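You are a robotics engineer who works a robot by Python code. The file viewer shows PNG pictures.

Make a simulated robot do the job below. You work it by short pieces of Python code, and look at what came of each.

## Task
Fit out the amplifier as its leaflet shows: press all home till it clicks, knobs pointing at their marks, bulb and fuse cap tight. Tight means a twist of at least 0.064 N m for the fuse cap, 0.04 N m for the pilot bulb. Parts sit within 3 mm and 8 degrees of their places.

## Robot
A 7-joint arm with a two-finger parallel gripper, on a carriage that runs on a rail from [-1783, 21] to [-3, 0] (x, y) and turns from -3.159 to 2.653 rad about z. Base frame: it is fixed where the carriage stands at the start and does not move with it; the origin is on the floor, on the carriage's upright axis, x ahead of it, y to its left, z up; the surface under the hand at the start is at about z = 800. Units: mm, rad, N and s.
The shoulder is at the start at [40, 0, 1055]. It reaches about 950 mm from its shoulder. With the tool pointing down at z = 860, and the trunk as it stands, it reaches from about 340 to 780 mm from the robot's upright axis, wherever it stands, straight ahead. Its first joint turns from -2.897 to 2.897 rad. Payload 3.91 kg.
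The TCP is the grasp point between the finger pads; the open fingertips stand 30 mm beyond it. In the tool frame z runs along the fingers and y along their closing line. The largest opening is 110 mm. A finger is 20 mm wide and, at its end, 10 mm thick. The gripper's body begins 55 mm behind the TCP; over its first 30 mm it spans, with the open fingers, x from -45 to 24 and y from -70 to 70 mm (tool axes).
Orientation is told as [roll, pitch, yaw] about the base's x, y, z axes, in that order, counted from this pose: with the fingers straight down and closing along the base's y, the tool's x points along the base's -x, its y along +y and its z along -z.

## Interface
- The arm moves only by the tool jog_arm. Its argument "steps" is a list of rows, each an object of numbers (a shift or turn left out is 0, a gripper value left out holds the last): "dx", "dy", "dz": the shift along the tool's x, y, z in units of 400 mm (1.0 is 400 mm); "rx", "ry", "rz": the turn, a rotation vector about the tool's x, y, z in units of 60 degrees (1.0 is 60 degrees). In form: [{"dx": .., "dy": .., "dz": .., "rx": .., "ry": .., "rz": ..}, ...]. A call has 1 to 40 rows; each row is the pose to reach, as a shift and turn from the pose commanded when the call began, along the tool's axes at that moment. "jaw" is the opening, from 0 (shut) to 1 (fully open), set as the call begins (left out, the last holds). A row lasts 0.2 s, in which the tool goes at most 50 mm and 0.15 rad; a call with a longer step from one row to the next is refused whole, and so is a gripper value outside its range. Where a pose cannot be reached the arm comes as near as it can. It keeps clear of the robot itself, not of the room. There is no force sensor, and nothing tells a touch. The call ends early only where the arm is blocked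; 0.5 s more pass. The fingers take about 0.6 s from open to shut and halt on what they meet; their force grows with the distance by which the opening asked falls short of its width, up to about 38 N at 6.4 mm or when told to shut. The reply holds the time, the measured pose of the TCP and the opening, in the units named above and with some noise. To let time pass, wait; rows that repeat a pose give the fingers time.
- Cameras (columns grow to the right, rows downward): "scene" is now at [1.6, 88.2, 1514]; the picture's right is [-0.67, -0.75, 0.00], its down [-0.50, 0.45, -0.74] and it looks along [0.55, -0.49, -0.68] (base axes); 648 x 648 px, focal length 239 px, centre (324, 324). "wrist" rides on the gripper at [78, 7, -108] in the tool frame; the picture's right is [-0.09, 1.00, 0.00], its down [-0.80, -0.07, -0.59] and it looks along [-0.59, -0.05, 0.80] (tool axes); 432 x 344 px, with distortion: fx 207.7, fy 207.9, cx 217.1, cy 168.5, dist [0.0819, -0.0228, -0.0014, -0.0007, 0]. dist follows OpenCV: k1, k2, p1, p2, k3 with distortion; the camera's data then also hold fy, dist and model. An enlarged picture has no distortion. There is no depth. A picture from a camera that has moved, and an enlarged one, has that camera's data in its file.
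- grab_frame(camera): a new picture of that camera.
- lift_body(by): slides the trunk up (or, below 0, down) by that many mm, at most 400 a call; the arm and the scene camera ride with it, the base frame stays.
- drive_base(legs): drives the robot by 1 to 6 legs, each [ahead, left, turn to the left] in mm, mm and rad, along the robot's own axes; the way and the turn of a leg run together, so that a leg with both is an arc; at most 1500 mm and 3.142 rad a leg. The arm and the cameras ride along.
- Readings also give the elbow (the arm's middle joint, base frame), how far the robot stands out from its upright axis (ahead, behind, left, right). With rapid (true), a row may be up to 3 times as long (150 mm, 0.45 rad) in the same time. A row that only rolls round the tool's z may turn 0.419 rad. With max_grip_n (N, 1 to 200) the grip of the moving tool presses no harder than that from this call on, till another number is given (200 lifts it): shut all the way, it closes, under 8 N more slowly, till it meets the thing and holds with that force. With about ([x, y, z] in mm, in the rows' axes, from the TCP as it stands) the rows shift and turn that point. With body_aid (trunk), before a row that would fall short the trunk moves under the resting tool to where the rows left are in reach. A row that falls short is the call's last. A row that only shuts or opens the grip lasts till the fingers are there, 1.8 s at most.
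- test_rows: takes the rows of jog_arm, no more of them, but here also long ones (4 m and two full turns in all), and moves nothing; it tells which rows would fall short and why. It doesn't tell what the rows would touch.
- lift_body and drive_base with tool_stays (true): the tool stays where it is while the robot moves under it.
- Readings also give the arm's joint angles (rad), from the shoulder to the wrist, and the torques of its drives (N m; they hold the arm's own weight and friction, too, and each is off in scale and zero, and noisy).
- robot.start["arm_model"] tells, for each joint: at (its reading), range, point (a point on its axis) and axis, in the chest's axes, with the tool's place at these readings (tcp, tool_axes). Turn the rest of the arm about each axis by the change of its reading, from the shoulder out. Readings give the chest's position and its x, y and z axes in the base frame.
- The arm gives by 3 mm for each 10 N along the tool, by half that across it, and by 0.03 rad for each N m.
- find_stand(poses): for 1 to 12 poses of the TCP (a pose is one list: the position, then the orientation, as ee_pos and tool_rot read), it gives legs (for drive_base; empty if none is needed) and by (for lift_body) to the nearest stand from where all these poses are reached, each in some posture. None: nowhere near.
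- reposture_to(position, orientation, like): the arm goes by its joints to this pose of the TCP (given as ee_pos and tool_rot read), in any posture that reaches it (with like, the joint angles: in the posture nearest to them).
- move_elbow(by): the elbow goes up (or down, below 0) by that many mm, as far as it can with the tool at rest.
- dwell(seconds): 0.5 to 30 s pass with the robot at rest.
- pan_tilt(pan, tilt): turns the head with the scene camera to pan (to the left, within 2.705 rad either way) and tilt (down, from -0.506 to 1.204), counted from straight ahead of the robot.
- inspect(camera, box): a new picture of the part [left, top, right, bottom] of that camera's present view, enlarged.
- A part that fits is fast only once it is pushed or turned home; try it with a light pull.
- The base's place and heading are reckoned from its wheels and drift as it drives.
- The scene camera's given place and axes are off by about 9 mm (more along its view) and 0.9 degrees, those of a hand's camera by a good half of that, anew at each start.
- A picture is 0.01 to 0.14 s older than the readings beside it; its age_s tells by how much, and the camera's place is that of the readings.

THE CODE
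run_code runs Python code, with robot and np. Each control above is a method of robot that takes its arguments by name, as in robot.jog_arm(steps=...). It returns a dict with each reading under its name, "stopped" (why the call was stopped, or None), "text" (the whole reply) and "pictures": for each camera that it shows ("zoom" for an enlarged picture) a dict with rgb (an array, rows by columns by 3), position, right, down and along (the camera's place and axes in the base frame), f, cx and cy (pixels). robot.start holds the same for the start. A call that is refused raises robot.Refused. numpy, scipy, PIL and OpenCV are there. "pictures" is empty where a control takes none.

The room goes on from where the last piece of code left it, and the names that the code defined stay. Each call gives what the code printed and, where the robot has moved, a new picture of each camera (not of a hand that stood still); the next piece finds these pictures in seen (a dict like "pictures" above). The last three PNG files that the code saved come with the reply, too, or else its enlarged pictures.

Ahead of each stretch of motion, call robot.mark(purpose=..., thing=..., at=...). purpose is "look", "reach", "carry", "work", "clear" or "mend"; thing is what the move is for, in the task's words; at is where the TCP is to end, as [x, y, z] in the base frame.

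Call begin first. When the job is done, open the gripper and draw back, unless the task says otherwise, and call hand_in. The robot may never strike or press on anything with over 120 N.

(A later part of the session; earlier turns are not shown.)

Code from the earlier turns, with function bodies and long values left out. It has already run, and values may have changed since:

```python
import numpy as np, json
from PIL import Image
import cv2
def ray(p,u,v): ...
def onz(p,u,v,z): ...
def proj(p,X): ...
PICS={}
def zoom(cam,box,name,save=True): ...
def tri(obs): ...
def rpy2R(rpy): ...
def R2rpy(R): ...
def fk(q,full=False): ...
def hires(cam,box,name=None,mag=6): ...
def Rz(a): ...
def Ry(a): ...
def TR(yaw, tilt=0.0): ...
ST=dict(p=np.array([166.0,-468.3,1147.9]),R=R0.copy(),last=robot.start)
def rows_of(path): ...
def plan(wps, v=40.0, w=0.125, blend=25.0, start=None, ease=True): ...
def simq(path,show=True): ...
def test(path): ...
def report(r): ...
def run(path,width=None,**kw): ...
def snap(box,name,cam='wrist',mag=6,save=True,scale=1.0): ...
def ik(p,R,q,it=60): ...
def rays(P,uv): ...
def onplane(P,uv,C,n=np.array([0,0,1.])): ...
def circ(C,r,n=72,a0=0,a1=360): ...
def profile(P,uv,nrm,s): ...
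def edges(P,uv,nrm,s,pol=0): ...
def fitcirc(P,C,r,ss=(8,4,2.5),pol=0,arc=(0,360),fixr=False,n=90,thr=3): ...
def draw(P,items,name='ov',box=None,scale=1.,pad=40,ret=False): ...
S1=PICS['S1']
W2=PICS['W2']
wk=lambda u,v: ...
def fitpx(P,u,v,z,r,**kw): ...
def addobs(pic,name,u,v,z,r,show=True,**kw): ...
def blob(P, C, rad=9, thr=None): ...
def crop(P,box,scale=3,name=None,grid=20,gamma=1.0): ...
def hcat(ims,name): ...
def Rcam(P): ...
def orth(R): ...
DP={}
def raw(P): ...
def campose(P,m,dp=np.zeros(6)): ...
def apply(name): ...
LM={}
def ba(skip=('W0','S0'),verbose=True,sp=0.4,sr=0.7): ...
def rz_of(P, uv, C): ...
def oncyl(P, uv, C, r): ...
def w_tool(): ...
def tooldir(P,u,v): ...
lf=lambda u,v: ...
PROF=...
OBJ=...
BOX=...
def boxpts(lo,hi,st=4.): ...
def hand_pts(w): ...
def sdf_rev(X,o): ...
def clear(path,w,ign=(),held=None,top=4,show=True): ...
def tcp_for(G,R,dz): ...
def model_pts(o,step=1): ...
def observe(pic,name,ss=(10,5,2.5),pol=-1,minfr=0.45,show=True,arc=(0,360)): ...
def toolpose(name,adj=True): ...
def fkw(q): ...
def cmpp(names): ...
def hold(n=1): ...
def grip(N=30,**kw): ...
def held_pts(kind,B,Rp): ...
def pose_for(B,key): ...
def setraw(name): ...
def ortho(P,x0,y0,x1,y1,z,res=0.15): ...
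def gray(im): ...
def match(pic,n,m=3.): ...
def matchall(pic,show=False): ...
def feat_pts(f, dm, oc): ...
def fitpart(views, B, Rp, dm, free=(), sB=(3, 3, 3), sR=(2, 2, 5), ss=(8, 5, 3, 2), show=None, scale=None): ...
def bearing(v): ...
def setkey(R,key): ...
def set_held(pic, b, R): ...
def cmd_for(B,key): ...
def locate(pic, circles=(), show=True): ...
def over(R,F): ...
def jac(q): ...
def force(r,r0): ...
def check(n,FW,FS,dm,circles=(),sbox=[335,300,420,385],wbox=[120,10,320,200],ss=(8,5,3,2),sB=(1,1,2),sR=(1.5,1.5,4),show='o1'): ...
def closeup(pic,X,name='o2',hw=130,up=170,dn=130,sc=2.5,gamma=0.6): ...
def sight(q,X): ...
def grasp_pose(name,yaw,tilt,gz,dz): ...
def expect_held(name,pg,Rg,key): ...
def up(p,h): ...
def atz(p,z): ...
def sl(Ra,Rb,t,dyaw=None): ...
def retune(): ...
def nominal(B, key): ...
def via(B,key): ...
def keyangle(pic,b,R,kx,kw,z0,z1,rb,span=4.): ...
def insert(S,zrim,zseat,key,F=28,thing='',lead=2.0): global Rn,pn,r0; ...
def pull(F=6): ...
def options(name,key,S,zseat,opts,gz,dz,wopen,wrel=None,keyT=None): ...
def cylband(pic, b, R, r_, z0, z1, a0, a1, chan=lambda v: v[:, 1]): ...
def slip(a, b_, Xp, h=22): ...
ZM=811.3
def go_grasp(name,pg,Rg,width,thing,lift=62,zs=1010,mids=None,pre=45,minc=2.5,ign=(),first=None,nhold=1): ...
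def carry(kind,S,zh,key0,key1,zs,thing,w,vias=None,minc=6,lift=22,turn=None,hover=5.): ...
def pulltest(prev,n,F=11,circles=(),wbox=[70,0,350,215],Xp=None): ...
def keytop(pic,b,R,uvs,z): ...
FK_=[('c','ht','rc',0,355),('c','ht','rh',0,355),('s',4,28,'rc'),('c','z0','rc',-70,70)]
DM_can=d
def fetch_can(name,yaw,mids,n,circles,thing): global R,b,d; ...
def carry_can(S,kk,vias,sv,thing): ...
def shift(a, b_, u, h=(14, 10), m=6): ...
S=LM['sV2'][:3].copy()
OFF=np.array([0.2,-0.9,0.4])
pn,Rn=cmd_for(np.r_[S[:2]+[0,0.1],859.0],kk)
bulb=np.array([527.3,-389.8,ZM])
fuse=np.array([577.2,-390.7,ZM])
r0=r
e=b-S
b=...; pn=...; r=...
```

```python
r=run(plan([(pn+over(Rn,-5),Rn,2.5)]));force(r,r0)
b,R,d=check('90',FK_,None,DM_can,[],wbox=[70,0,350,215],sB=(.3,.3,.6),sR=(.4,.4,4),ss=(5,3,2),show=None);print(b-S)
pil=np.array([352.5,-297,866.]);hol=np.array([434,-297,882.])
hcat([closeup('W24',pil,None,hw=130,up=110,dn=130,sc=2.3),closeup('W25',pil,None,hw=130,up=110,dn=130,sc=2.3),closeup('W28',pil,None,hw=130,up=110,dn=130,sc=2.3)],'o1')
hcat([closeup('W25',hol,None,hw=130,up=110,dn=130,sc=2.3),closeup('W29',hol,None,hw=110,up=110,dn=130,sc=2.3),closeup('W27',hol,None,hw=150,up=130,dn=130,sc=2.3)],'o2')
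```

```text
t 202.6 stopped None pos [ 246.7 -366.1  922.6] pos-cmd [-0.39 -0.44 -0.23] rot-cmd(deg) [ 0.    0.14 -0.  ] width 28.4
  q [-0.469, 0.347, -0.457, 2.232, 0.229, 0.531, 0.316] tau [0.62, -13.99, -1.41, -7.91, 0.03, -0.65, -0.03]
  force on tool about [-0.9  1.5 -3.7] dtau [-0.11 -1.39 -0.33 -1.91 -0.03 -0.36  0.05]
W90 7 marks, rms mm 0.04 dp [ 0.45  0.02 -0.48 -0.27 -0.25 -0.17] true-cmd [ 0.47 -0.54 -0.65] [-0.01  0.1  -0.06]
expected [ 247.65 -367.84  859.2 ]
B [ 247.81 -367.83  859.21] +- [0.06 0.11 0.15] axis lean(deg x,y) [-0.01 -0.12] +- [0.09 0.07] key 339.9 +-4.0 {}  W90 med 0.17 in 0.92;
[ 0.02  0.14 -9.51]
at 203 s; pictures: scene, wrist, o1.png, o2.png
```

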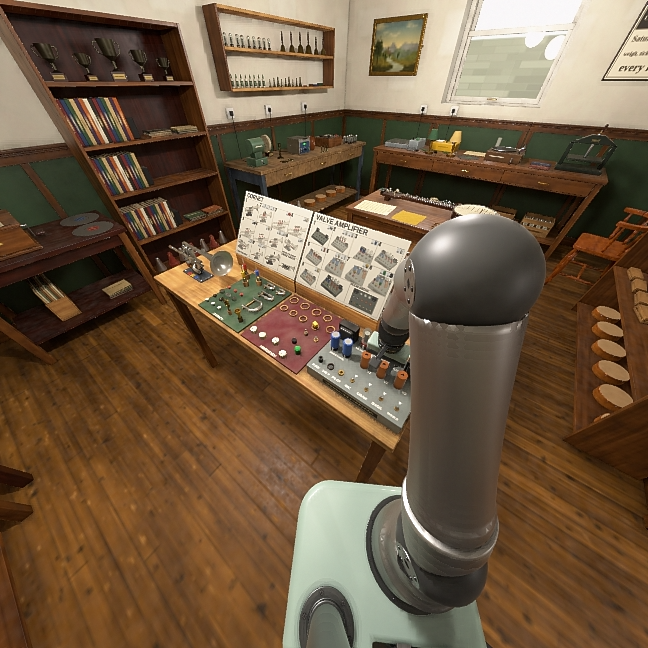

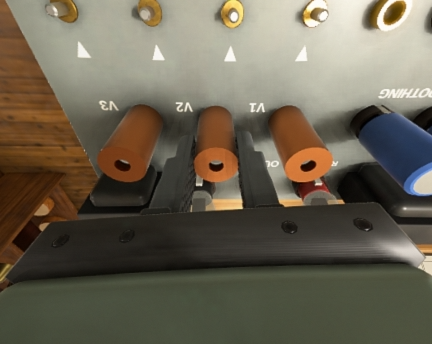

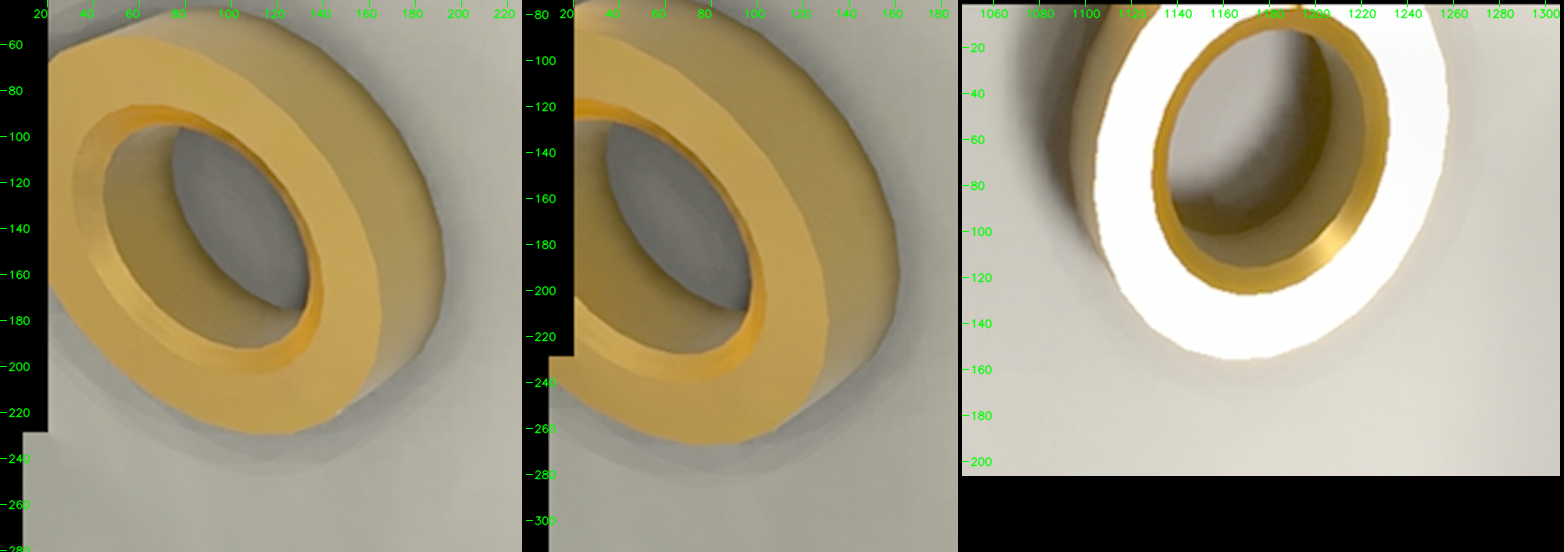

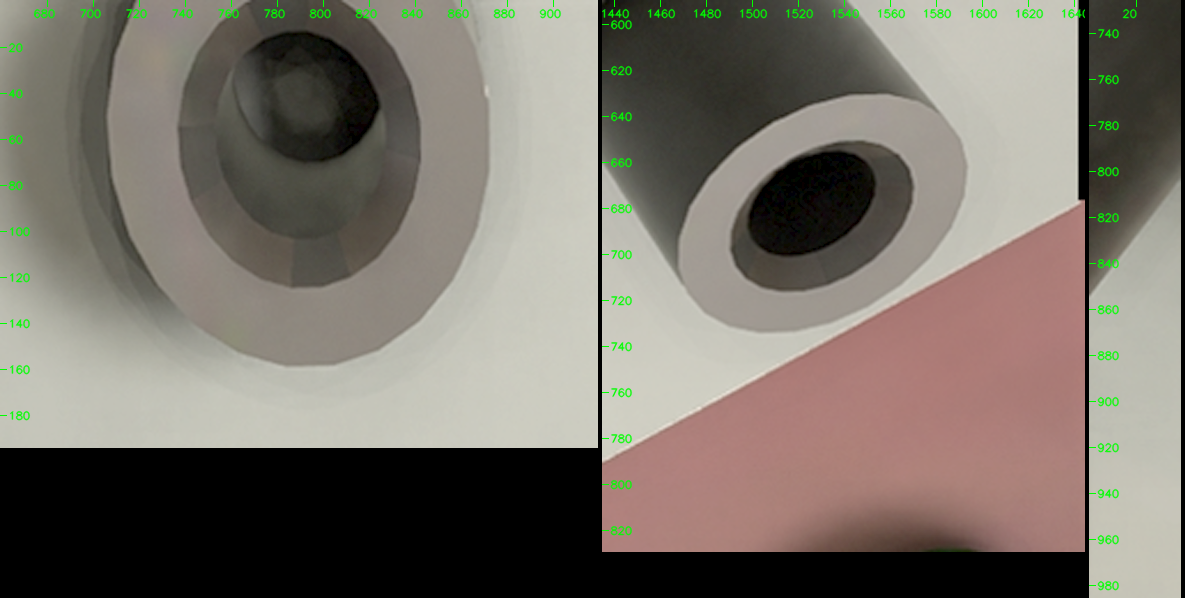

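```python
OBJ['can3']=('can',247.8,-367.85,859.2)
for k in ['W24','W25','W28','W29','W30','W31']: locate(k,['sV1'] if k in('W28','W29','W30') else ['sCapA','sV1'] if k!='W31' else ['ringA','can3'],show=False)
def fitring(pics,X0,dm,ss=(10,6,3,2),show=None,sB=(2,2,3)):
    F=[('c',0,'ro',0,355),('c',0,'ri',0,355)]
    b,R,d=fitpart({p:F for p in pics},X0,np.eye(3),dm,free=['ro','ri'],sB=sB,sR=(.01,.01,1),ss=ss,show=show);return b,d
X,_=tri([(PICS['W24'],86,144),(PICS['W28'],1180,61),(S1,*wk(828,693))]);print(X,_)
bp,dp_=fitring(['W24','W28','W29','S1'],X,dict(ro=8.5,ri=5.7),show='o1')
X,_=tri([(PICS['W25'],790,57),(PICS['W29'],1530,682),(S1,*wk(669,576))]);print(X,_)
bh,dh_=fitring(['W25','W29','W28','S1'],X,dict(ro=8,ri=5),show='o2')
X,_=tri([(PICS['W51'],533,520),(PICS['W23'],201,86),(W2,953.5,304)]);print('fuse top',X,_);ftop=X
X,_=tri([(PICS['W51'],564,454),(W2,948,270)]);print('fuse ring',X,_)
X,_=tri([(PICS['W51'],119,98),(PICS['W25'],1453,570),(W2,845,89)]);print('bulb filament top',X,_)
X,_=tri([(PICS['W25'],1427,534),(W2,843,72),(S1,*wk(631,436))]);print('bulb ring',X,_)
hcat([closeup('S1',bulb+[0,0,10],None,hw=25,up=30,dn=25,sc=11),closeup('W2',bulb+[0,0,10],None,hw=60,up=70,dn=70,sc=4.4),closeup('W31',bulb+[0,0,10],None,hw=100,up=100,dn=100,sc=3)],'o3')
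```

```text
[ 351.7  -296.19  866.83] [0.3, 0.5, 0.5]
B [ 351.8  -296.28  866.64] +- [0.01 0.01 0.04] axis lean(deg x,y) [-0. -0.] +- [0.01 0.01] key 0.0 +-1.0 {'ro': 8.49, 'ri': 5.75}  W24 med 0.31 in 0.87; W28 med 0.17 in 0.85; W29 med 0.24 in 1.00; S1 med 0.09 in 0.97;
[ 433.85 -297.28  878.23] [0.4, 0.5, 0.6]
B [ 433.82 -297.34  877.82] +- [0.02 0.02 0.04] axis lean(deg x,y) [-0. -0.] +- [0.01 0.01] key 0.0 +-1.0 {'ro': 7.95, 'ri': 5.05}  W25 med 0.19 in 0.80; W29 med 0.22 in 0.99; W28 med 0.11 in 0.97; S1 med 0.16 in 0.95;
fuse top [ 577.14 -389.72  841.97] [0.2, 0.2, 0.1]
fuse ring [ 576.94 -389.72  821.74] [0.0, 0.0]
bulb filament top [ 527.15 -388.99  830.26] [0.1, 0.1, 0.0]
bulb ring [ 527.   -388.85  818.5 ] [0.6, 0.4, 0.5]
at 203 s; pictures: o3.png
```

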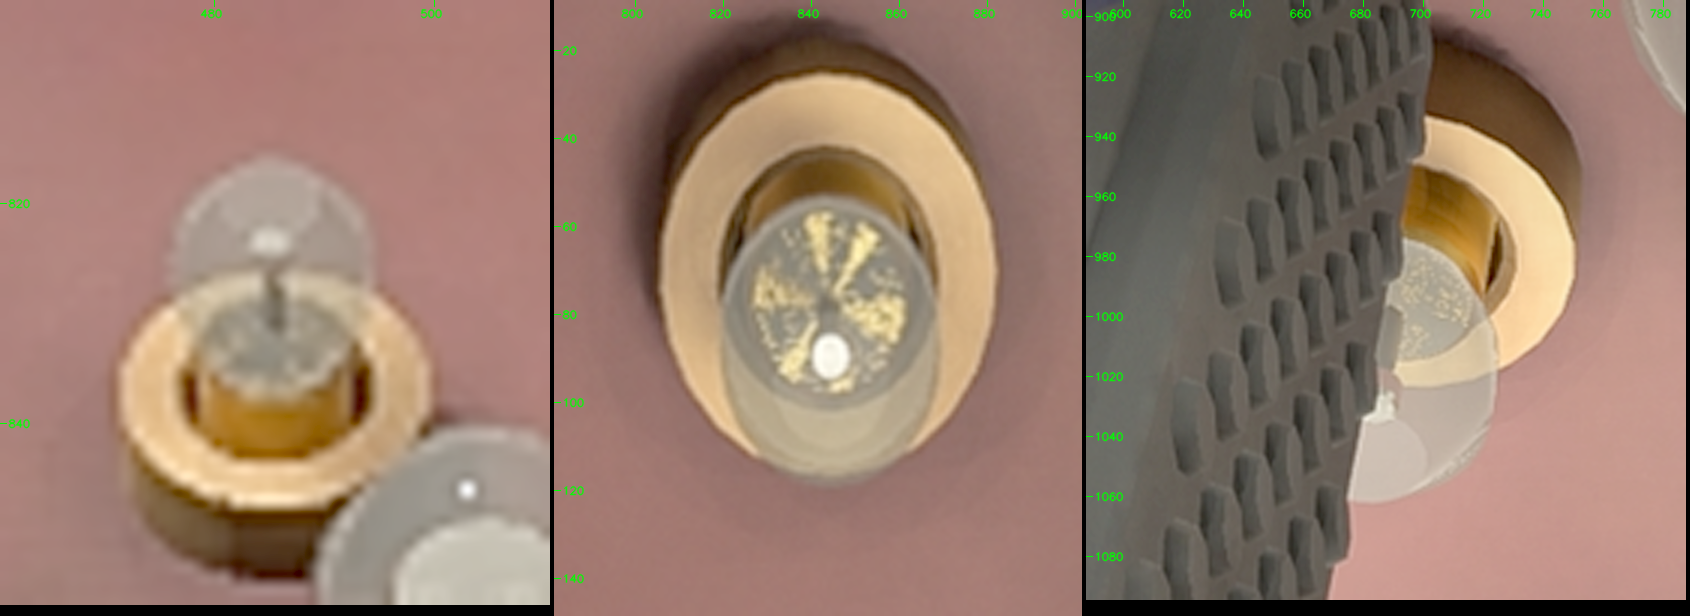

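```python
import inspect as _i
print(OBJ); print(PROF); print(BOX); print(LM.keys()); print(list(PICS.keys()))
print(ST['p'],ST['R'],OFF)
from PIL import Image
Image.new('RGB',(8,8)).save('x.png')
```

```text
{'knob1': ('knob', np.float64(753.4578639916662), np.float64(-279.03701838612943), 811.3), 'knob2': ('knob', np.float64(703.5732396561008), np.float64(-278.36466336639774), 811.3), 'knob3': ('knob', np.float64(642.5298212974081), np.float64(-287.57011296936366), 811.3), 'knob4': ('knob', np.float64(578.939678731686), np.float64(-258.8002191744478), 811.3), 'jewel': ('jewel', 543.7, -304, 811.5), 'fcap': ('fcap', 588, -333.3, 811.5), 'plug': ('plug', 571.5, -442.5, 811.5), 'fuse': ('fuse', 577.2, -390.7, 811.5), 'bulb': ('bulb', 527.3, -389.8, 811.5), 'out1': ('out', 288.9, -439.6, 858.6), 'out2': ('out', 230.8, -438.8, 858.6), 'rect': ('rect', 346.9, -440.3, 858.6), 'cap1': ('cap', 427.9, -370.4, 858.3), 'holder': ('holder', 433.5, -296.5, 858.0), 'cap2': ('cap', 377.9, -369.7, 858.3), 'sv2': ('sv', 247.85, -368.26, 858.65), 'sv3': ('sv', 187.8, -367.2, 858.3), 'sv1': ('sv', 307.8, -369.0, 858.3), 'can1': ('can', 307.8, -368.7, 859.0), 'can2': ('can', 187.8, -367.1, 859.2), 'can3': ('can', 247.8, -367.85, 859.2)}
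{'out': [(0, 13), (25, 13), (25.1, 12), (68, 20.5), (72, 20.5), (89, 13.4), (99, 12), (103, 6)], 'rect': [(0, 13), (25, 13), (25.1, 12), (33, 15.8), (74, 15.8), (83.5, 11.5), (87, 5)], 'cap': [(0, 11), (np.float64(15.588586799582174), 11), (np.float64(15.688586799582174), 15), (70, 15), (71.3, 12)], 'sv': [(0, 9.5), (46, 9.5), (52, 6), (54, 2)], 'can': [(0, 14.9), (58, 14.9)], 'knob': [(0, 13.2), (17, 13.2)], 'jewel': [(0, 11), (30, 11)], 'fcap': [(0, 9.5), (16, 9.5)], 'plug': [(0, 13), (31, 13)], 'fuse': [(0, 2.6), (31, 2.6)], 'bulb': [(0, 5.5), (24, 5.5)], 'holder': [(0, 7.5), (24, 7.5)]}
{'table': [(105, -760, 700), (1500, -215, 803)], 'mat': [(470, -556, 800), (787, -233, 811.3)], 'amp': [(124, -468, 800), (460, -251, 858.0)], 'trA': [(131, -455, 861.0), (198, -420, 914)], 'trAb': [(139, -467, 861.0), (190, -408, 903)], 'trB': [(382, -458, 861.0), (454, -423, 920)], 'trBb': [(391, -470, 861.0), (445, -410, 909)], 'stand': [(362, -760, 800), (1220, -560, 852)]}
dict_keys(['can2', 'can3', 'cap1', 'fcap', 'knob1', 'knob2', 'knob3', 'pilot', 'ringA', 'ringB', 'ringC', 'ringD', 'ringE', 'sV1', 'sV2', 'sV3', 'tBass', 'tGram', 'tMic', 'tTreb', 'ringO1', 'ringO2', 'ringS1', 'pR1', 'pR2', 'pB1', 'pB2', 'pA1', 'pA2', 'pV1', 'pV2', 'pV3', 'pS1', 'pS2', 'pS3', 'pF', 'p240', 'pP', 'pM', 'pG', 'pBa', 'pT', 'pt1', 'pt2', 'pt3', 'pt4', 'sOutA', 'sOutB', 'sRect', 'sCapA', 'sCapB', 'cap2', 'knob4', 'can1'])
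['w0a', 'w0b', 's0a', 'sb', 'p1', 'p2', 'p3', 'W0', 'S0', 'S1', 'W1', 'Sgrip', 'W2', 'W3', 'W4', 'W5', 'W6', 'S6', 'W7', 'S7', 'W8', 'S8', 'W9', 'S9', 'W10', 'S10', 'W11', 'S11', 'W12', 'W13', 'W14', 'S14', 'W15', 'S15', 'W16', 'S16', 'W17', 'W18', 'W19', 'S19', 'W20', 'W21', 'W22', 'W23', 'W24', 'S24', 'W25', 'W26', 'W27', 'W28', 'S28', 'W29', 'W30', 'W31', 'W32', 'W33', 'S33', 'W34', 'W35', 'W36', 'W37', 'W38', 'S38', 'W39', 'W40', 'W41', 'W42', 'W43', 'W44', 'W45', 'W46', 'W47', 'W48', 'W49', 'W50', 'W51', 'W52', 'W53', 'W54', 'S54', 'W55', 'W56', 'W57', 'W58', 'W59', 'W60', 'W61', 'W62', 'W63', 'W64', 'W65', 'W66', 'W67', 'W68', 'W69', 'W70', 'W71', 'W72', 'W73', 'W74', 'W75', 'W76', 'W77', 'W78', 'W79', 'W80', 'W81', 'W82', 'W83', 'W84', 'W85', 'W86', 'W87', 'W88', 'W89', 'W90']
[ 247.09 -365.66  922.83] [[-0.09  1.    0.01]
 [ 0.99  0.09 -0.08]
 [-0.08  0.01 -1.  ]] [ 0.2 -0.9  0.4]
at 203 s; pictures: x.png
```

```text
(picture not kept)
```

```python
Image.new('RGB',(8,8)).save('x.png')
```

```text
at 203 s; pictures: x.png
```

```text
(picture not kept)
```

```python
Image.new('RGB',(8,8)).save('x.png')
```

```text
at 203 s; pictures: x.png
```

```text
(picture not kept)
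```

```python
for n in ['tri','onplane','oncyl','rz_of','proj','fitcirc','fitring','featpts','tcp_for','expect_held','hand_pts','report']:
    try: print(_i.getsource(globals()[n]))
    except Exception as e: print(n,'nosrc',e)
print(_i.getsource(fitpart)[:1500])
for k in ['p1','p2','p3','sb','S0','S1','W2','W23','W25','W36','W51','W80']: print(k,PICS[k]['rgb'].shape,PICS[k].get('cam'),PICS[k]['position'].round(0) if hasattr(PICS[k]['position'],'round') else PICS[k]['position'])
Image.fromarray(PICS['p1']['rgb']).save('a.png');Image.fromarray(PICS['p2']['rgb']).save('b.png');Image.fromarray(PICS['p3']['rgb']).save('c.png')
```

```text
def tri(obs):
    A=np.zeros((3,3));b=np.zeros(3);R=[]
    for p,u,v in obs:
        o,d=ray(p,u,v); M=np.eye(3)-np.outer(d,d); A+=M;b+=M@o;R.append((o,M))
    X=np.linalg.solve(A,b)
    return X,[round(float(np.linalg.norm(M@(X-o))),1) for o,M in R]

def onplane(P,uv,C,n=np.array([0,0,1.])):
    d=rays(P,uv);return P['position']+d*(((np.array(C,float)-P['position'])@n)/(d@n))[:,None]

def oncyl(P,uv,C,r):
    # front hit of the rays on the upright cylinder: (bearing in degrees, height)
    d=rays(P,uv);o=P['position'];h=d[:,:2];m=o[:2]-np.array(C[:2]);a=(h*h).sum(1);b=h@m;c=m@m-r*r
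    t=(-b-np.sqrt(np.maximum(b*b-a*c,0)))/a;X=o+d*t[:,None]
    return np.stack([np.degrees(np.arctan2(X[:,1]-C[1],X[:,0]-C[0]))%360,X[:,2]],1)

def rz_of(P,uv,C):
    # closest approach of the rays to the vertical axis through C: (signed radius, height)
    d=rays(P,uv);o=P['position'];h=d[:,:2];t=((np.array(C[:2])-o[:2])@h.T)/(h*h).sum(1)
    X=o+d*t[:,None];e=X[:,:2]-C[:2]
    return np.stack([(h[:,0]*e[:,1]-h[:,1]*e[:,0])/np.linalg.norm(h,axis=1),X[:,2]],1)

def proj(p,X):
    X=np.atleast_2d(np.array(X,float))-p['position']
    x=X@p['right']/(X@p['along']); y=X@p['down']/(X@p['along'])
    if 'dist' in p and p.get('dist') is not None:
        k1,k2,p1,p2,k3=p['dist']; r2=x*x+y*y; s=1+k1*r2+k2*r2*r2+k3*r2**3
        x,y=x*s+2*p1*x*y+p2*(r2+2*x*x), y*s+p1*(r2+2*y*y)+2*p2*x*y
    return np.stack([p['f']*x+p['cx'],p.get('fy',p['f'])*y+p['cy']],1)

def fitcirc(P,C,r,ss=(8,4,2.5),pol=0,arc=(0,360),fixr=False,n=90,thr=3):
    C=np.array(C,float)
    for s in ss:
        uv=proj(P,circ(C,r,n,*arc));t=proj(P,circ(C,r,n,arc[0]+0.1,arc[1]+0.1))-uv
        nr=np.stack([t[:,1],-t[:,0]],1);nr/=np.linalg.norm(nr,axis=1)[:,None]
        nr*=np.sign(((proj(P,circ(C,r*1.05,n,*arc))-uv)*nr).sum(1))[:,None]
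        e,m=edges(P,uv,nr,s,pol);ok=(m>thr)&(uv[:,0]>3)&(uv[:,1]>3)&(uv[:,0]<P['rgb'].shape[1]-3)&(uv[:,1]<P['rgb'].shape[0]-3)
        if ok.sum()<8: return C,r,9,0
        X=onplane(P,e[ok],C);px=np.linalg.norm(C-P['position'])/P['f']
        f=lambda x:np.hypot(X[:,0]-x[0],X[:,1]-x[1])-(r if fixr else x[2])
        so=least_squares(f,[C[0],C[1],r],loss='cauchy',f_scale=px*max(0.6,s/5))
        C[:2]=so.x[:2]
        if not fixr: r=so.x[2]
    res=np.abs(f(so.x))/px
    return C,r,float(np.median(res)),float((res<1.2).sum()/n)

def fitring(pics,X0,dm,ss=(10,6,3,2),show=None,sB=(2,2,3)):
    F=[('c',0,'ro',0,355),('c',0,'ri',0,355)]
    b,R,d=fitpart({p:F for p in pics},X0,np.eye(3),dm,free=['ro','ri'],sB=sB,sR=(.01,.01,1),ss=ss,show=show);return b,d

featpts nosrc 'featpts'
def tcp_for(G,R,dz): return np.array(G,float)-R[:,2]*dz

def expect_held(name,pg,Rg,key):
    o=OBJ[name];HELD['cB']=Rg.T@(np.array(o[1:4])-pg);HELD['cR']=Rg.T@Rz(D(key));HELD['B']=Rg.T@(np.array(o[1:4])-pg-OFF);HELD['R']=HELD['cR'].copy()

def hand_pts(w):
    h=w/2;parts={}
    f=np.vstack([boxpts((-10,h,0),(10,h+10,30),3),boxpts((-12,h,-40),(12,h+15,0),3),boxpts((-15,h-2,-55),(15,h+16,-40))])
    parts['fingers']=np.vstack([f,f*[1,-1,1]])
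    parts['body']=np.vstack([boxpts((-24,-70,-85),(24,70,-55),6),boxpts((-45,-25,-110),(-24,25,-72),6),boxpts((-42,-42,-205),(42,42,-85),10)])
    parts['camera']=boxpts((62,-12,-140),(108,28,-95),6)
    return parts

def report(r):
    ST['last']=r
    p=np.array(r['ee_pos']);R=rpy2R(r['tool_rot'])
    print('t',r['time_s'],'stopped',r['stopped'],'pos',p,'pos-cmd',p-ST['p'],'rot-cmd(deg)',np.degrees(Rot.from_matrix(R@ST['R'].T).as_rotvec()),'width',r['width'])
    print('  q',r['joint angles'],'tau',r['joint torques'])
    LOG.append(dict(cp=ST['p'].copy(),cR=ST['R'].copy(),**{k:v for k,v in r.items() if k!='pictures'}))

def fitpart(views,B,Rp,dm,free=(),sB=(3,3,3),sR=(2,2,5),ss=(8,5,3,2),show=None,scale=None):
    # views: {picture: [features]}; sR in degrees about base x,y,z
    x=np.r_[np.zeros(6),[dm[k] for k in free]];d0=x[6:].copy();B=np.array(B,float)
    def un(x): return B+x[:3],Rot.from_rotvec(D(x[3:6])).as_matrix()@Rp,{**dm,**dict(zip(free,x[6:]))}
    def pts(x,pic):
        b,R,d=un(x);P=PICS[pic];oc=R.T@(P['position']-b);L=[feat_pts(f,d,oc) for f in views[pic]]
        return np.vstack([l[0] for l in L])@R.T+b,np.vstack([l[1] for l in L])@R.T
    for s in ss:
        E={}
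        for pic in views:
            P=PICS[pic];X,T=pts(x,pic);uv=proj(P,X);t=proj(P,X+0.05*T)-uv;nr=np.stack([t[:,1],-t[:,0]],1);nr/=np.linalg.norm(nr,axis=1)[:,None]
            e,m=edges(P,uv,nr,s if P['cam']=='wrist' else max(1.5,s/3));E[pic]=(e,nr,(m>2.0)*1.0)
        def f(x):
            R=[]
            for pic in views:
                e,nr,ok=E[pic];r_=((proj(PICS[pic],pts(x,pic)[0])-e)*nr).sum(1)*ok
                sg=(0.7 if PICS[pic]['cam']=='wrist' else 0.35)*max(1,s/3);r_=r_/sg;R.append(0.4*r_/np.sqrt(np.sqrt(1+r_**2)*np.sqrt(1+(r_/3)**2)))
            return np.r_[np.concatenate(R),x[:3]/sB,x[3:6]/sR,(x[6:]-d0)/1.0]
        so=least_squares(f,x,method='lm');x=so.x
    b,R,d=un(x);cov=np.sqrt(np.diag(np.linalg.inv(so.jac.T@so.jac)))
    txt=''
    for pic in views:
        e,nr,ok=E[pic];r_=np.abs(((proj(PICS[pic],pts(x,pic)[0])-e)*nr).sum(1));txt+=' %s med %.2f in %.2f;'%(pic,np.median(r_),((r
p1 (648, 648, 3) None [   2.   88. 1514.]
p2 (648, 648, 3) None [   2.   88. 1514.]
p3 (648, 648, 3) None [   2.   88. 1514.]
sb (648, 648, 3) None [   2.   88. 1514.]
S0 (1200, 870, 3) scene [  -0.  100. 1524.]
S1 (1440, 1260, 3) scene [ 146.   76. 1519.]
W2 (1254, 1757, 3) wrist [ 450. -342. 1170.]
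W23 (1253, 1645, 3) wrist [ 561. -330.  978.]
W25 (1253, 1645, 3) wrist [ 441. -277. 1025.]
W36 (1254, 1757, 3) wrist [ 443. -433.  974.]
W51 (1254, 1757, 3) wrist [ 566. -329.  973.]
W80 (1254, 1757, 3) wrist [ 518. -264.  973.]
at 203 s; pictures: a.png, b.png, c.png
```

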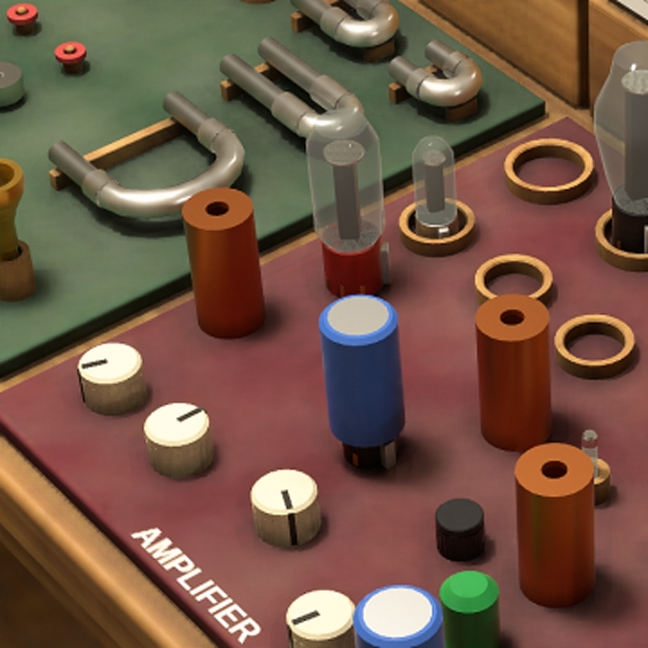

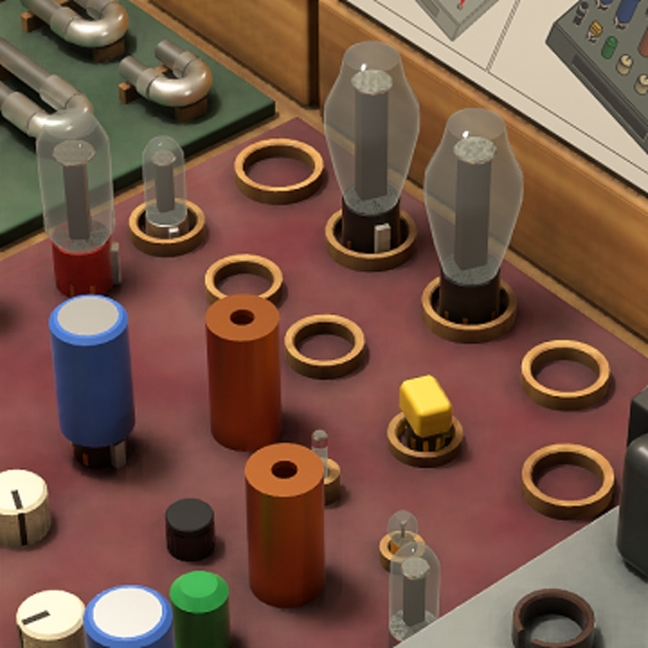

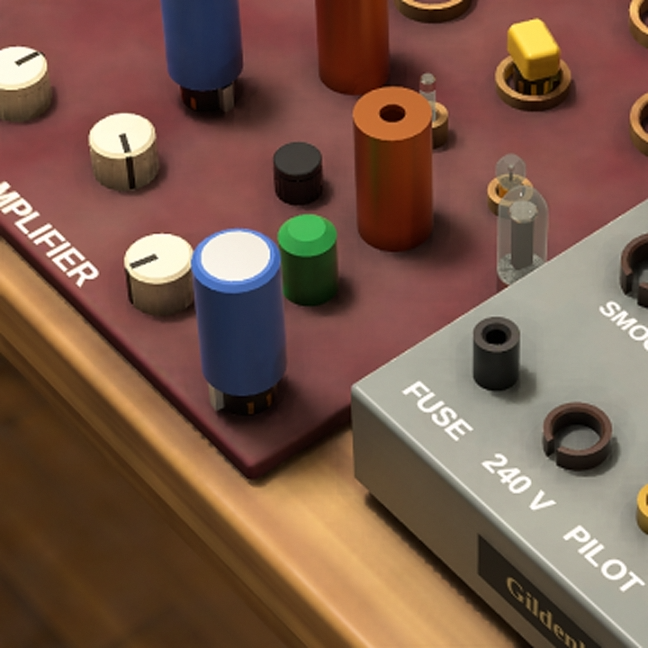

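```python
r=robot.grab_frame(camera='scene');P=r['pictures']['scene'];Image.fromarray(P['rgb']).save('a.png')
import glob;print(sorted(glob.glob('*.png')))
```

```text
['S19.png', 'S6.png', 'Sgrip.png', 'W0.png', 'W2.png', 'a.png', 'b.png', 'c.png', 'f.png', 'leaf.png', 'o1.png', 'o2.png', 'o3.png', 'o_S1.png', 'o_W1.png', 'o_W6.png', 'p1.png', 'p2.png', 'p3.png', 's0a.png', 'w0a.png', 'w0b.png', 'work.png', 'x.png']
at 203 s; pictures: a.png
```

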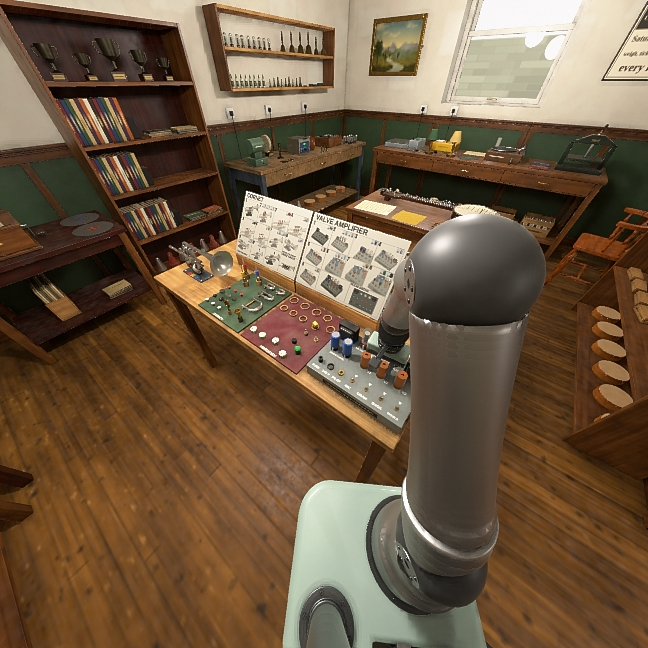

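View leaf.png

```text
The path leaf.png is not an absolute path, it should start with `/`. Maybe you meant /leaf.png?
```

```python
import os;print(os.getcwd())
P=snap([235,285,420,430],'S2',cam='scene',save=True);locate('S2')
im=Image.open('leaf.png');print(im.size);im.save('a.png')
```

```text
/workdir/runs/start0
S2 18 marks, rms mm 0.02 dp [-0.05  0.06  0.01  0.02 -0.05  0.09] 
(1440, 1400)
at 203 s; pictures: S2.png, a.png
```

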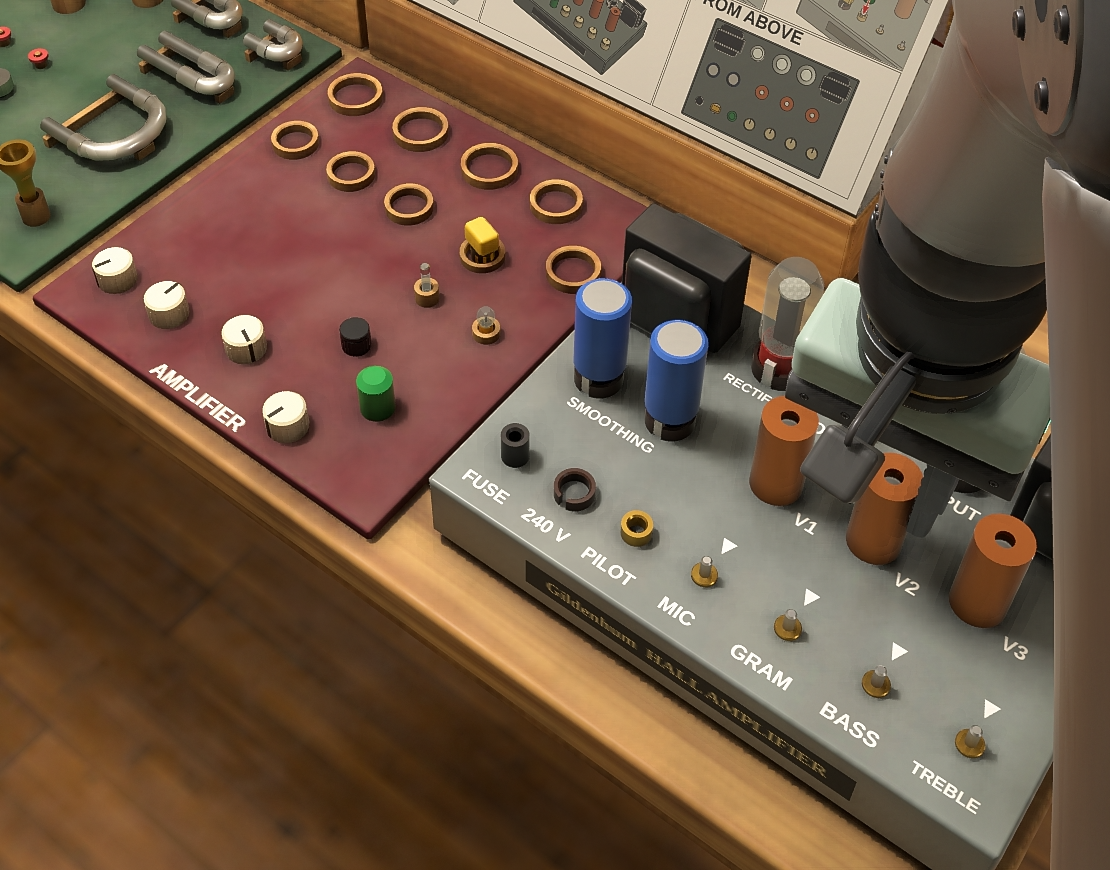

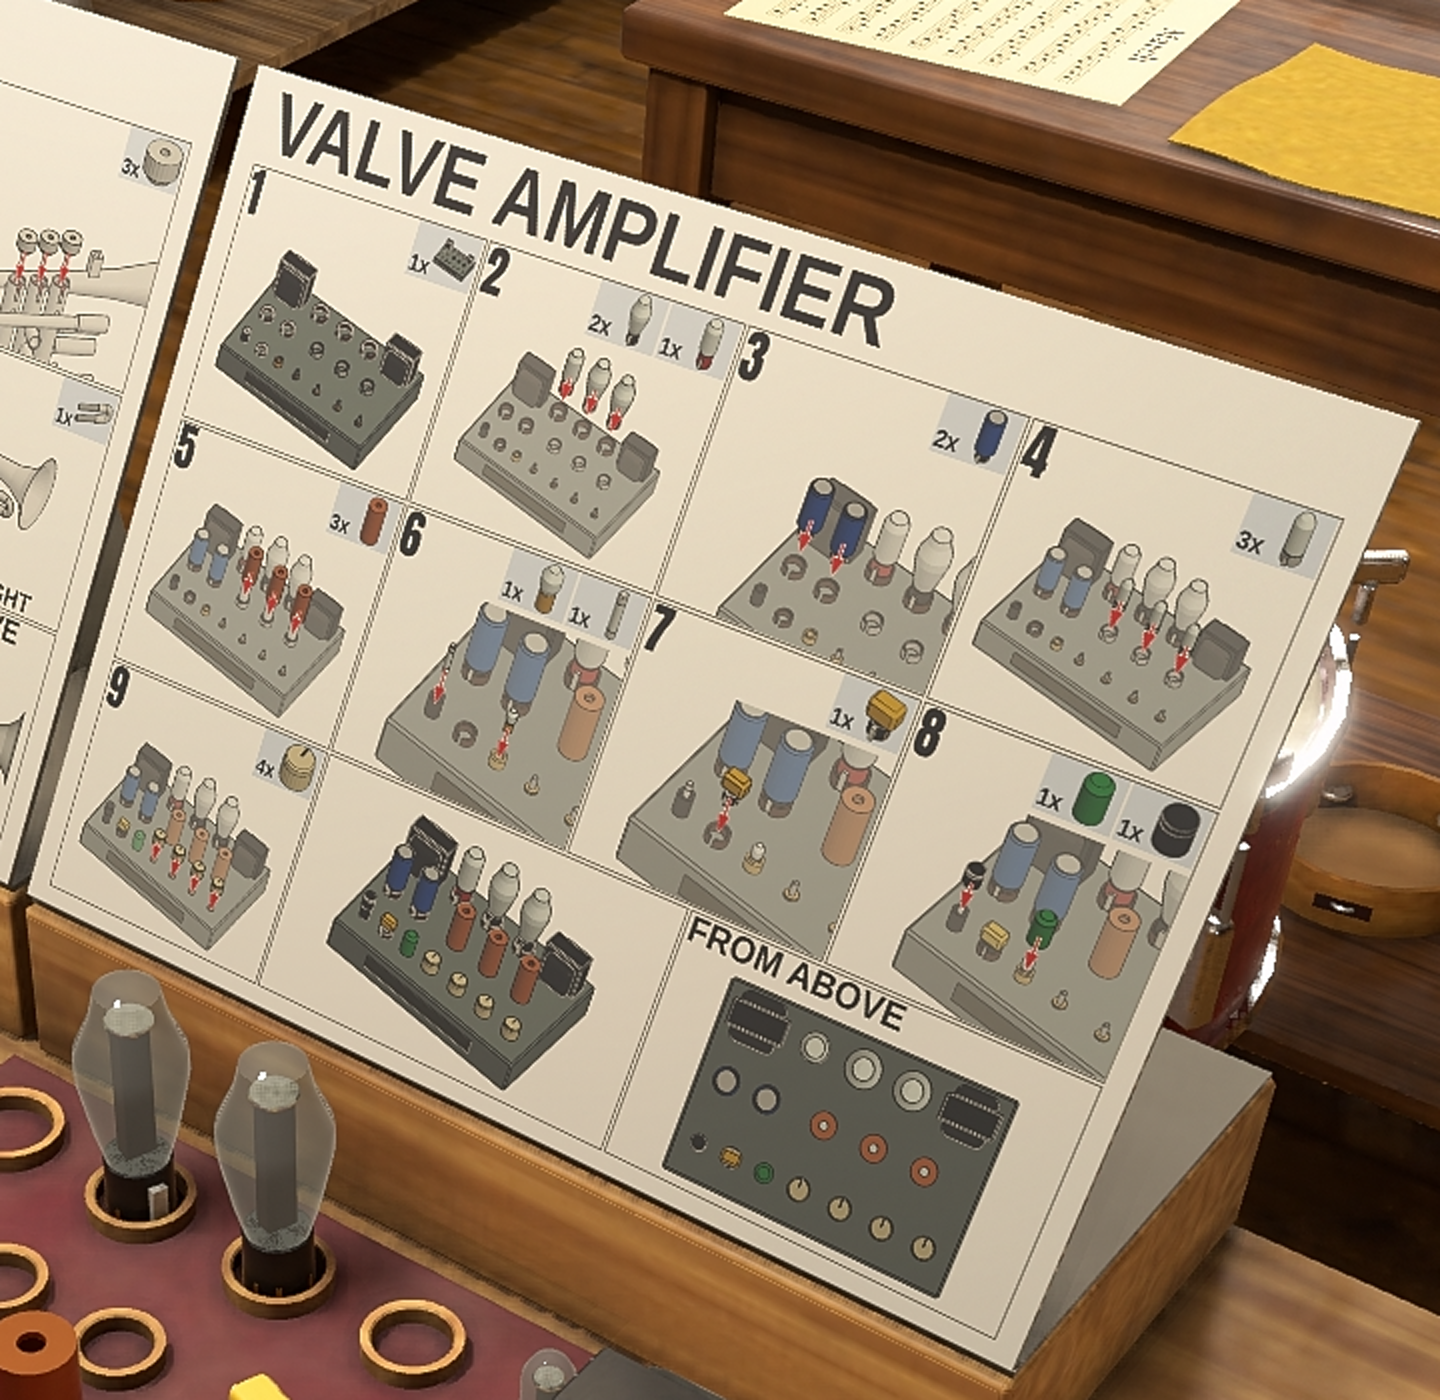

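```python
def visible(X,cam='wrist',m=40):
    out=[]
    for k,P in PICS.items():
        if P.get('cam')!=cam or k not in DP: continue
        d=(np.array(X)-P['position'])@P['along']
        if d<20: continue
        u=proj(P,X)[0];h,w=P['rgb'].shape[:2]
        if m<u[0]<w-m and m<u[1]<h-m: out.append((k,round(float(np.linalg.norm(X-P['position']))),round(float(bearing(P['position']-X)))))
    return out
for n,X in dict(bulb=[527.1,-388.9,825],fuse=[577.1,-389.7,830],plug=[571.5,-442.5,830],jewel=[543.7,-304,830],fcap=[588,-333,822],sock=[392,-296.8,867],pilot=bp,holder=bh,mic=[308.8,-295.7,865],gram=[258.8,-295,865],bass=[208.8,-294.4,865],treb=[158.6,-293.7,865],k1=[753.5,-279,825],k2=[703,-279,825],k3=[642,-288,825],k4=[579,-259,825]).items():
    print(n,visible(np.array(X,float)))
def multi(pics,X,name,hw=22,upmm=26,dnmm=20,px=380,gamma=0.8):
    ims=[]
    for k in pics:
        P=PICS[k];u=proj(P,X)[0];s=P['f']/((np.array(X)-P['position'])@P['along'])
        im=crop(P,[u[0]-hw*s,u[1]-upmm*s,u[0]+hw*s,u[1]+dnmm*s],px/(2*hw*s),None,grid=20 if s<5 else 50,gamma=gamma)
        cv2.putText(im,k,(5,im.shape[0]-8),0,0.5,(255,255,0),1,cv2.LINE_AA);ims.append(im)
    hcat(ims,name)
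v=[k for k,_,_ in sorted(visible(np.array([527.1,-388.9,825.])),key=lambda t:t[1])][:3]
multi(v+['S2'],[527.1,-388.9,824],'a',hw=15,upmm=17,dnmm=15)
v=[k for k,_,_ in sorted(visible(np.array([577.1,-389.7,830.])),key=lambda t:t[1])][:3]
multi(v+['S2'],[577.1,-389.7,828],'b',hw=15,upmm=20,dnmm=18)
```

```text
bulb [('W1', 622, 189), ('W2', 357, 149), ('W24', 255, 127), ('W25', 244, 128), ('W26', 245, 128), ('W27', 269, 109), ('W28', 316, 159), ('W29', 308, 160), ('W30', 308, 160), ('W31', 192, 162), ('W32', 192, 162), ('W51', 165, 57), ('W80', 194, 94)]
fuse [('W1', 655, 188), ('W2', 366, 159), ('W23', 160, 105), ('W28', 350, 163), ('W29', 343, 163), ('W30', 343, 163), ('W51', 156, 100), ('W80', 200, 115)]
plug [('W1', 648, 182), ('W2', 375, 140), ('W24', 296, 128), ('W28', 362, 153), ('W36', 193, 176), ('W37', 193, 176), ('W51', 183, 93)]
jewel [('W1', 646, 199), ('W27', 212, 125), ('W28', 314, 181), ('W29', 307, 181), ('W30', 307, 181), ('W31', 201, 200), ('W32', 201, 200), ('W80', 151, 122)]
fcap [('W1', 677, 194), ('W2', 375, 184), ('W23', 158, 173), ('W27', 255, 131), ('W28', 355, 175), ('W29', 348, 175), ('W30', 348, 175), ('W51', 153, 169), ('W80', 180, 135)]
sock [('W1', 522, 208), ('W24', 180, 21), ('W25', 166, 21), ('W26', 167, 22), ('W28', 191, 187), ('W29', 180, 188), ('W30', 180, 188)]
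pilot [('W1', 499, 211), ('W14', 337, 220), ('W24', 195, 12), ('W25', 183, 12), ('W26', 183, 12), ('W28', 177, 193), ('W29', 165, 196), ('W30', 165, 196)]
holder [('W1', 540, 205), ('W24', 162, 67), ('W25', 148, 69), ('W26', 149, 70), ('W28', 204, 184), ('W29', 195, 185), ('W30', 195, 185)]
mic [('W1', 479, 216), ('W14', 312, 226), ('W15', 303, 227), ('W16', 303, 227), ('W33', 186, 177), ('W34', 173, 176), ('W35', 173, 176), ('W43', 131, 46), ('W44', 117, 44), ('W45', 118, 44), ('W52', 191, 171), ('W53', 177, 171), ('W54', 179, 172), ('W55', 189, 171), ('W56', 176, 171), ('W57', 180, 171), ('W58', 183, 172), ('W59', 176, 170), ('W60', 176, 171), ('W61', 176, 171), ('W62', 177, 171), ('W74', 164, 169), ('W75', 165, 169), ('W76', 165, 169), ('W77', 165, 169), ('W78', 165, 169), ('W79', 165, 170), ('W81', 183, 165), ('W82', 172, 164), ('W83', 170, 164), ('W84', 168, 165), ('W85', 168, 165), ('W86', 171, 165), ('W87', 172, 165), ('W88', 171, 165), ('W89', 168, 165), ('W90', 169, 165)]
gram [('W1', 457, 223), ('W19', 289, 329), ('W20', 279, 329), ('W21', 280, 329), ('W22', 280, 329), ('W33', 174, 170), ('W34', 160, 169), ('W35', 160, 169), ('W38', 186, 176), ('W39', 175, 176), ('W40', 175, 176), ('W43', 156, 26), ('W49', 146, 36), ('W50', 146, 36), ('W52', 174, 161), ('W53', 160, 160), ('W54', 162, 161), ('W55', 173, 160), ('W56', 159, 160), ('W57', 163, 160), ('W58', 166, 161), ('W59', 159, 158), ('W60', 159, 158), ('W61', 159, 159), ('W62', 160, 159), ('W64', 170, 91), ('W65', 156, 92), ('W66', 156, 97), ('W67', 155, 95), ('W68', 156, 98), ('W69', 230, 167), ('W70', 184, 168), ('W71', 172, 167), ('W72', 172, 167), ('W73', 172, 167), ('W74', 152, 136), ('W75', 153, 137), ('W76', 153, 137), ('W77', 153, 138), ('W78', 153, 138), ('W79', 153, 138), ('W81', 172, 128), ('W82', 161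, 123), ('W83', 159, 125), ('W84', 157, 126), ('W85', 157, 125), ('W86', 160, 126), ('W87', 161, 125), ('W88', 160, 126), ('W89', 157, 126), ('W90', 157, 126)]
bass [('W1', 441, 233), ('W19', 326, 334), ('W20', 318, 334), ('W21', 319, 334), ('W22', 319, 334), ('W33', 175, 6), ('W35', 161, 6), ('W38', 173, 170), ('W39', 159, 169), ('W40', 159, 169), ('W63', 222, 17), ('W64', 177, 16), ('W65', 163, 15), ('W66', 163, 16), ('W67', 162, 16), ('W68', 163, 17), ('W70', 170, 148), ('W71', 157, 145), ('W72', 157, 145), ('W73', 157, 145), ('W74', 157, 16), ('W75', 157, 16), ('W76', 157, 16), ('W77', 157, 16), ('W78', 157, 15), ('W79', 158, 14), ('W81', 176, 22), ('W82', 165, 22), ('W83', 163, 23), ('W84', 161, 22), ('W85', 161, 22), ('W86', 164, 22), ('W87', 166, 21), ('W88', 164, 21), ('W89', 162, 21), ('W90', 162, 20)]
treb [('W1', 429, 245), ('W19', 367, 338), ('W20', 360, 338), ('W21', 361, 338), ('W22', 361, 338), ('W38', 173, 8), ('W39', 158, 11), ('W40', 158, 11), ('W63', 239, 8), ('W71', 157, 30), ('W72', 158, 30), ('W73', 158, 29)]
k1 [('W2', 464, 192), ('W23', 251, 195), ('W46', 147, 180)]
k2 [('W2', 433, 194), ('W23', 214, 200)]
k3 [('W2', 399, 196), ('W23', 178, 207), ('W27', 264, 150), ('W51', 171, 208)]
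k4 [('W1', 686, 202), ('W27', 211, 147), ('W31', 242, 209), ('W32', 242, 209), ('W80', 160, 184)]
at 203 s; pictures: a.png, b.png
```

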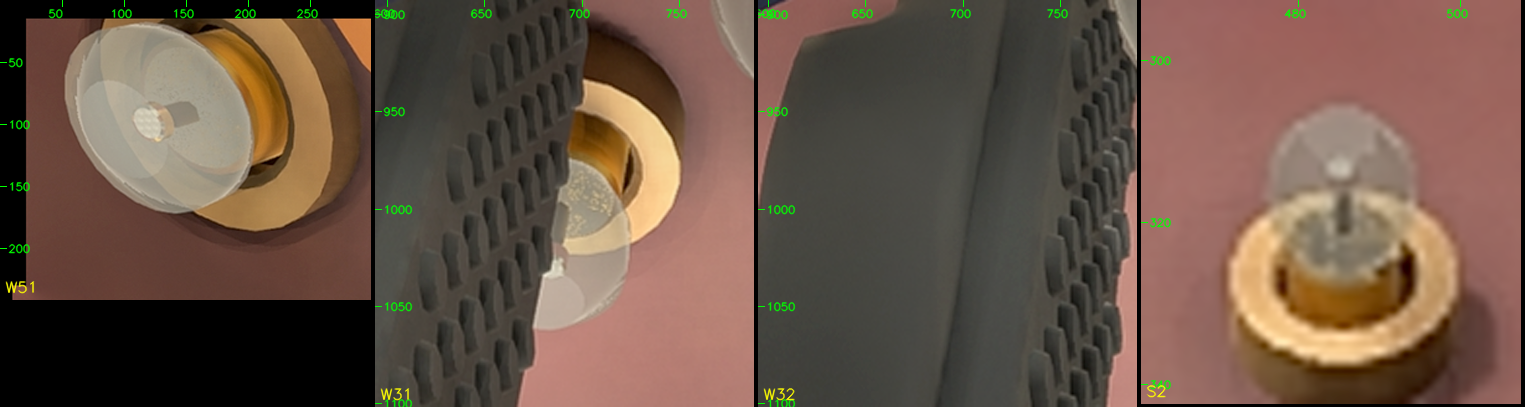

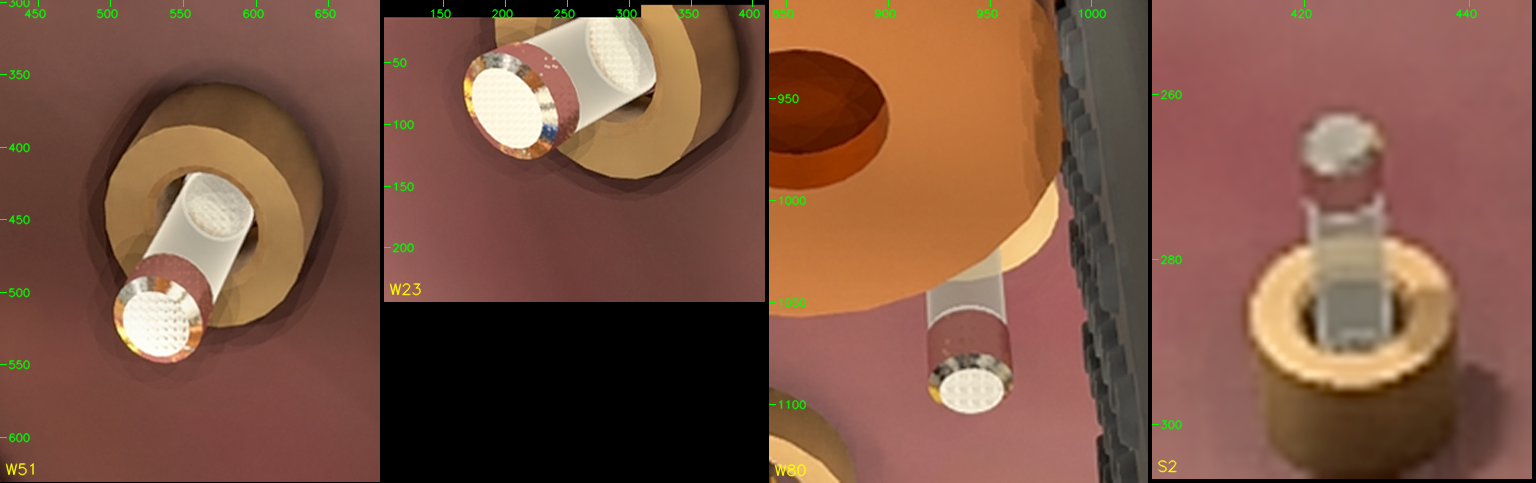

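```python
multi(['W80','W24','W27','W29'],[527.1,-388.9,824],'a',hw=15,upmm=17,dnmm=17)
multi(['W25','W29','W24','S2'],bp,'b',hw=15,upmm=15,dnmm=15)
multi(['W25','W29','W24','S2'],bh,'c',hw=15,upmm=17,dnmm=17)
```

```text
at 203 s; pictures: a.png, b.png, c.png
```

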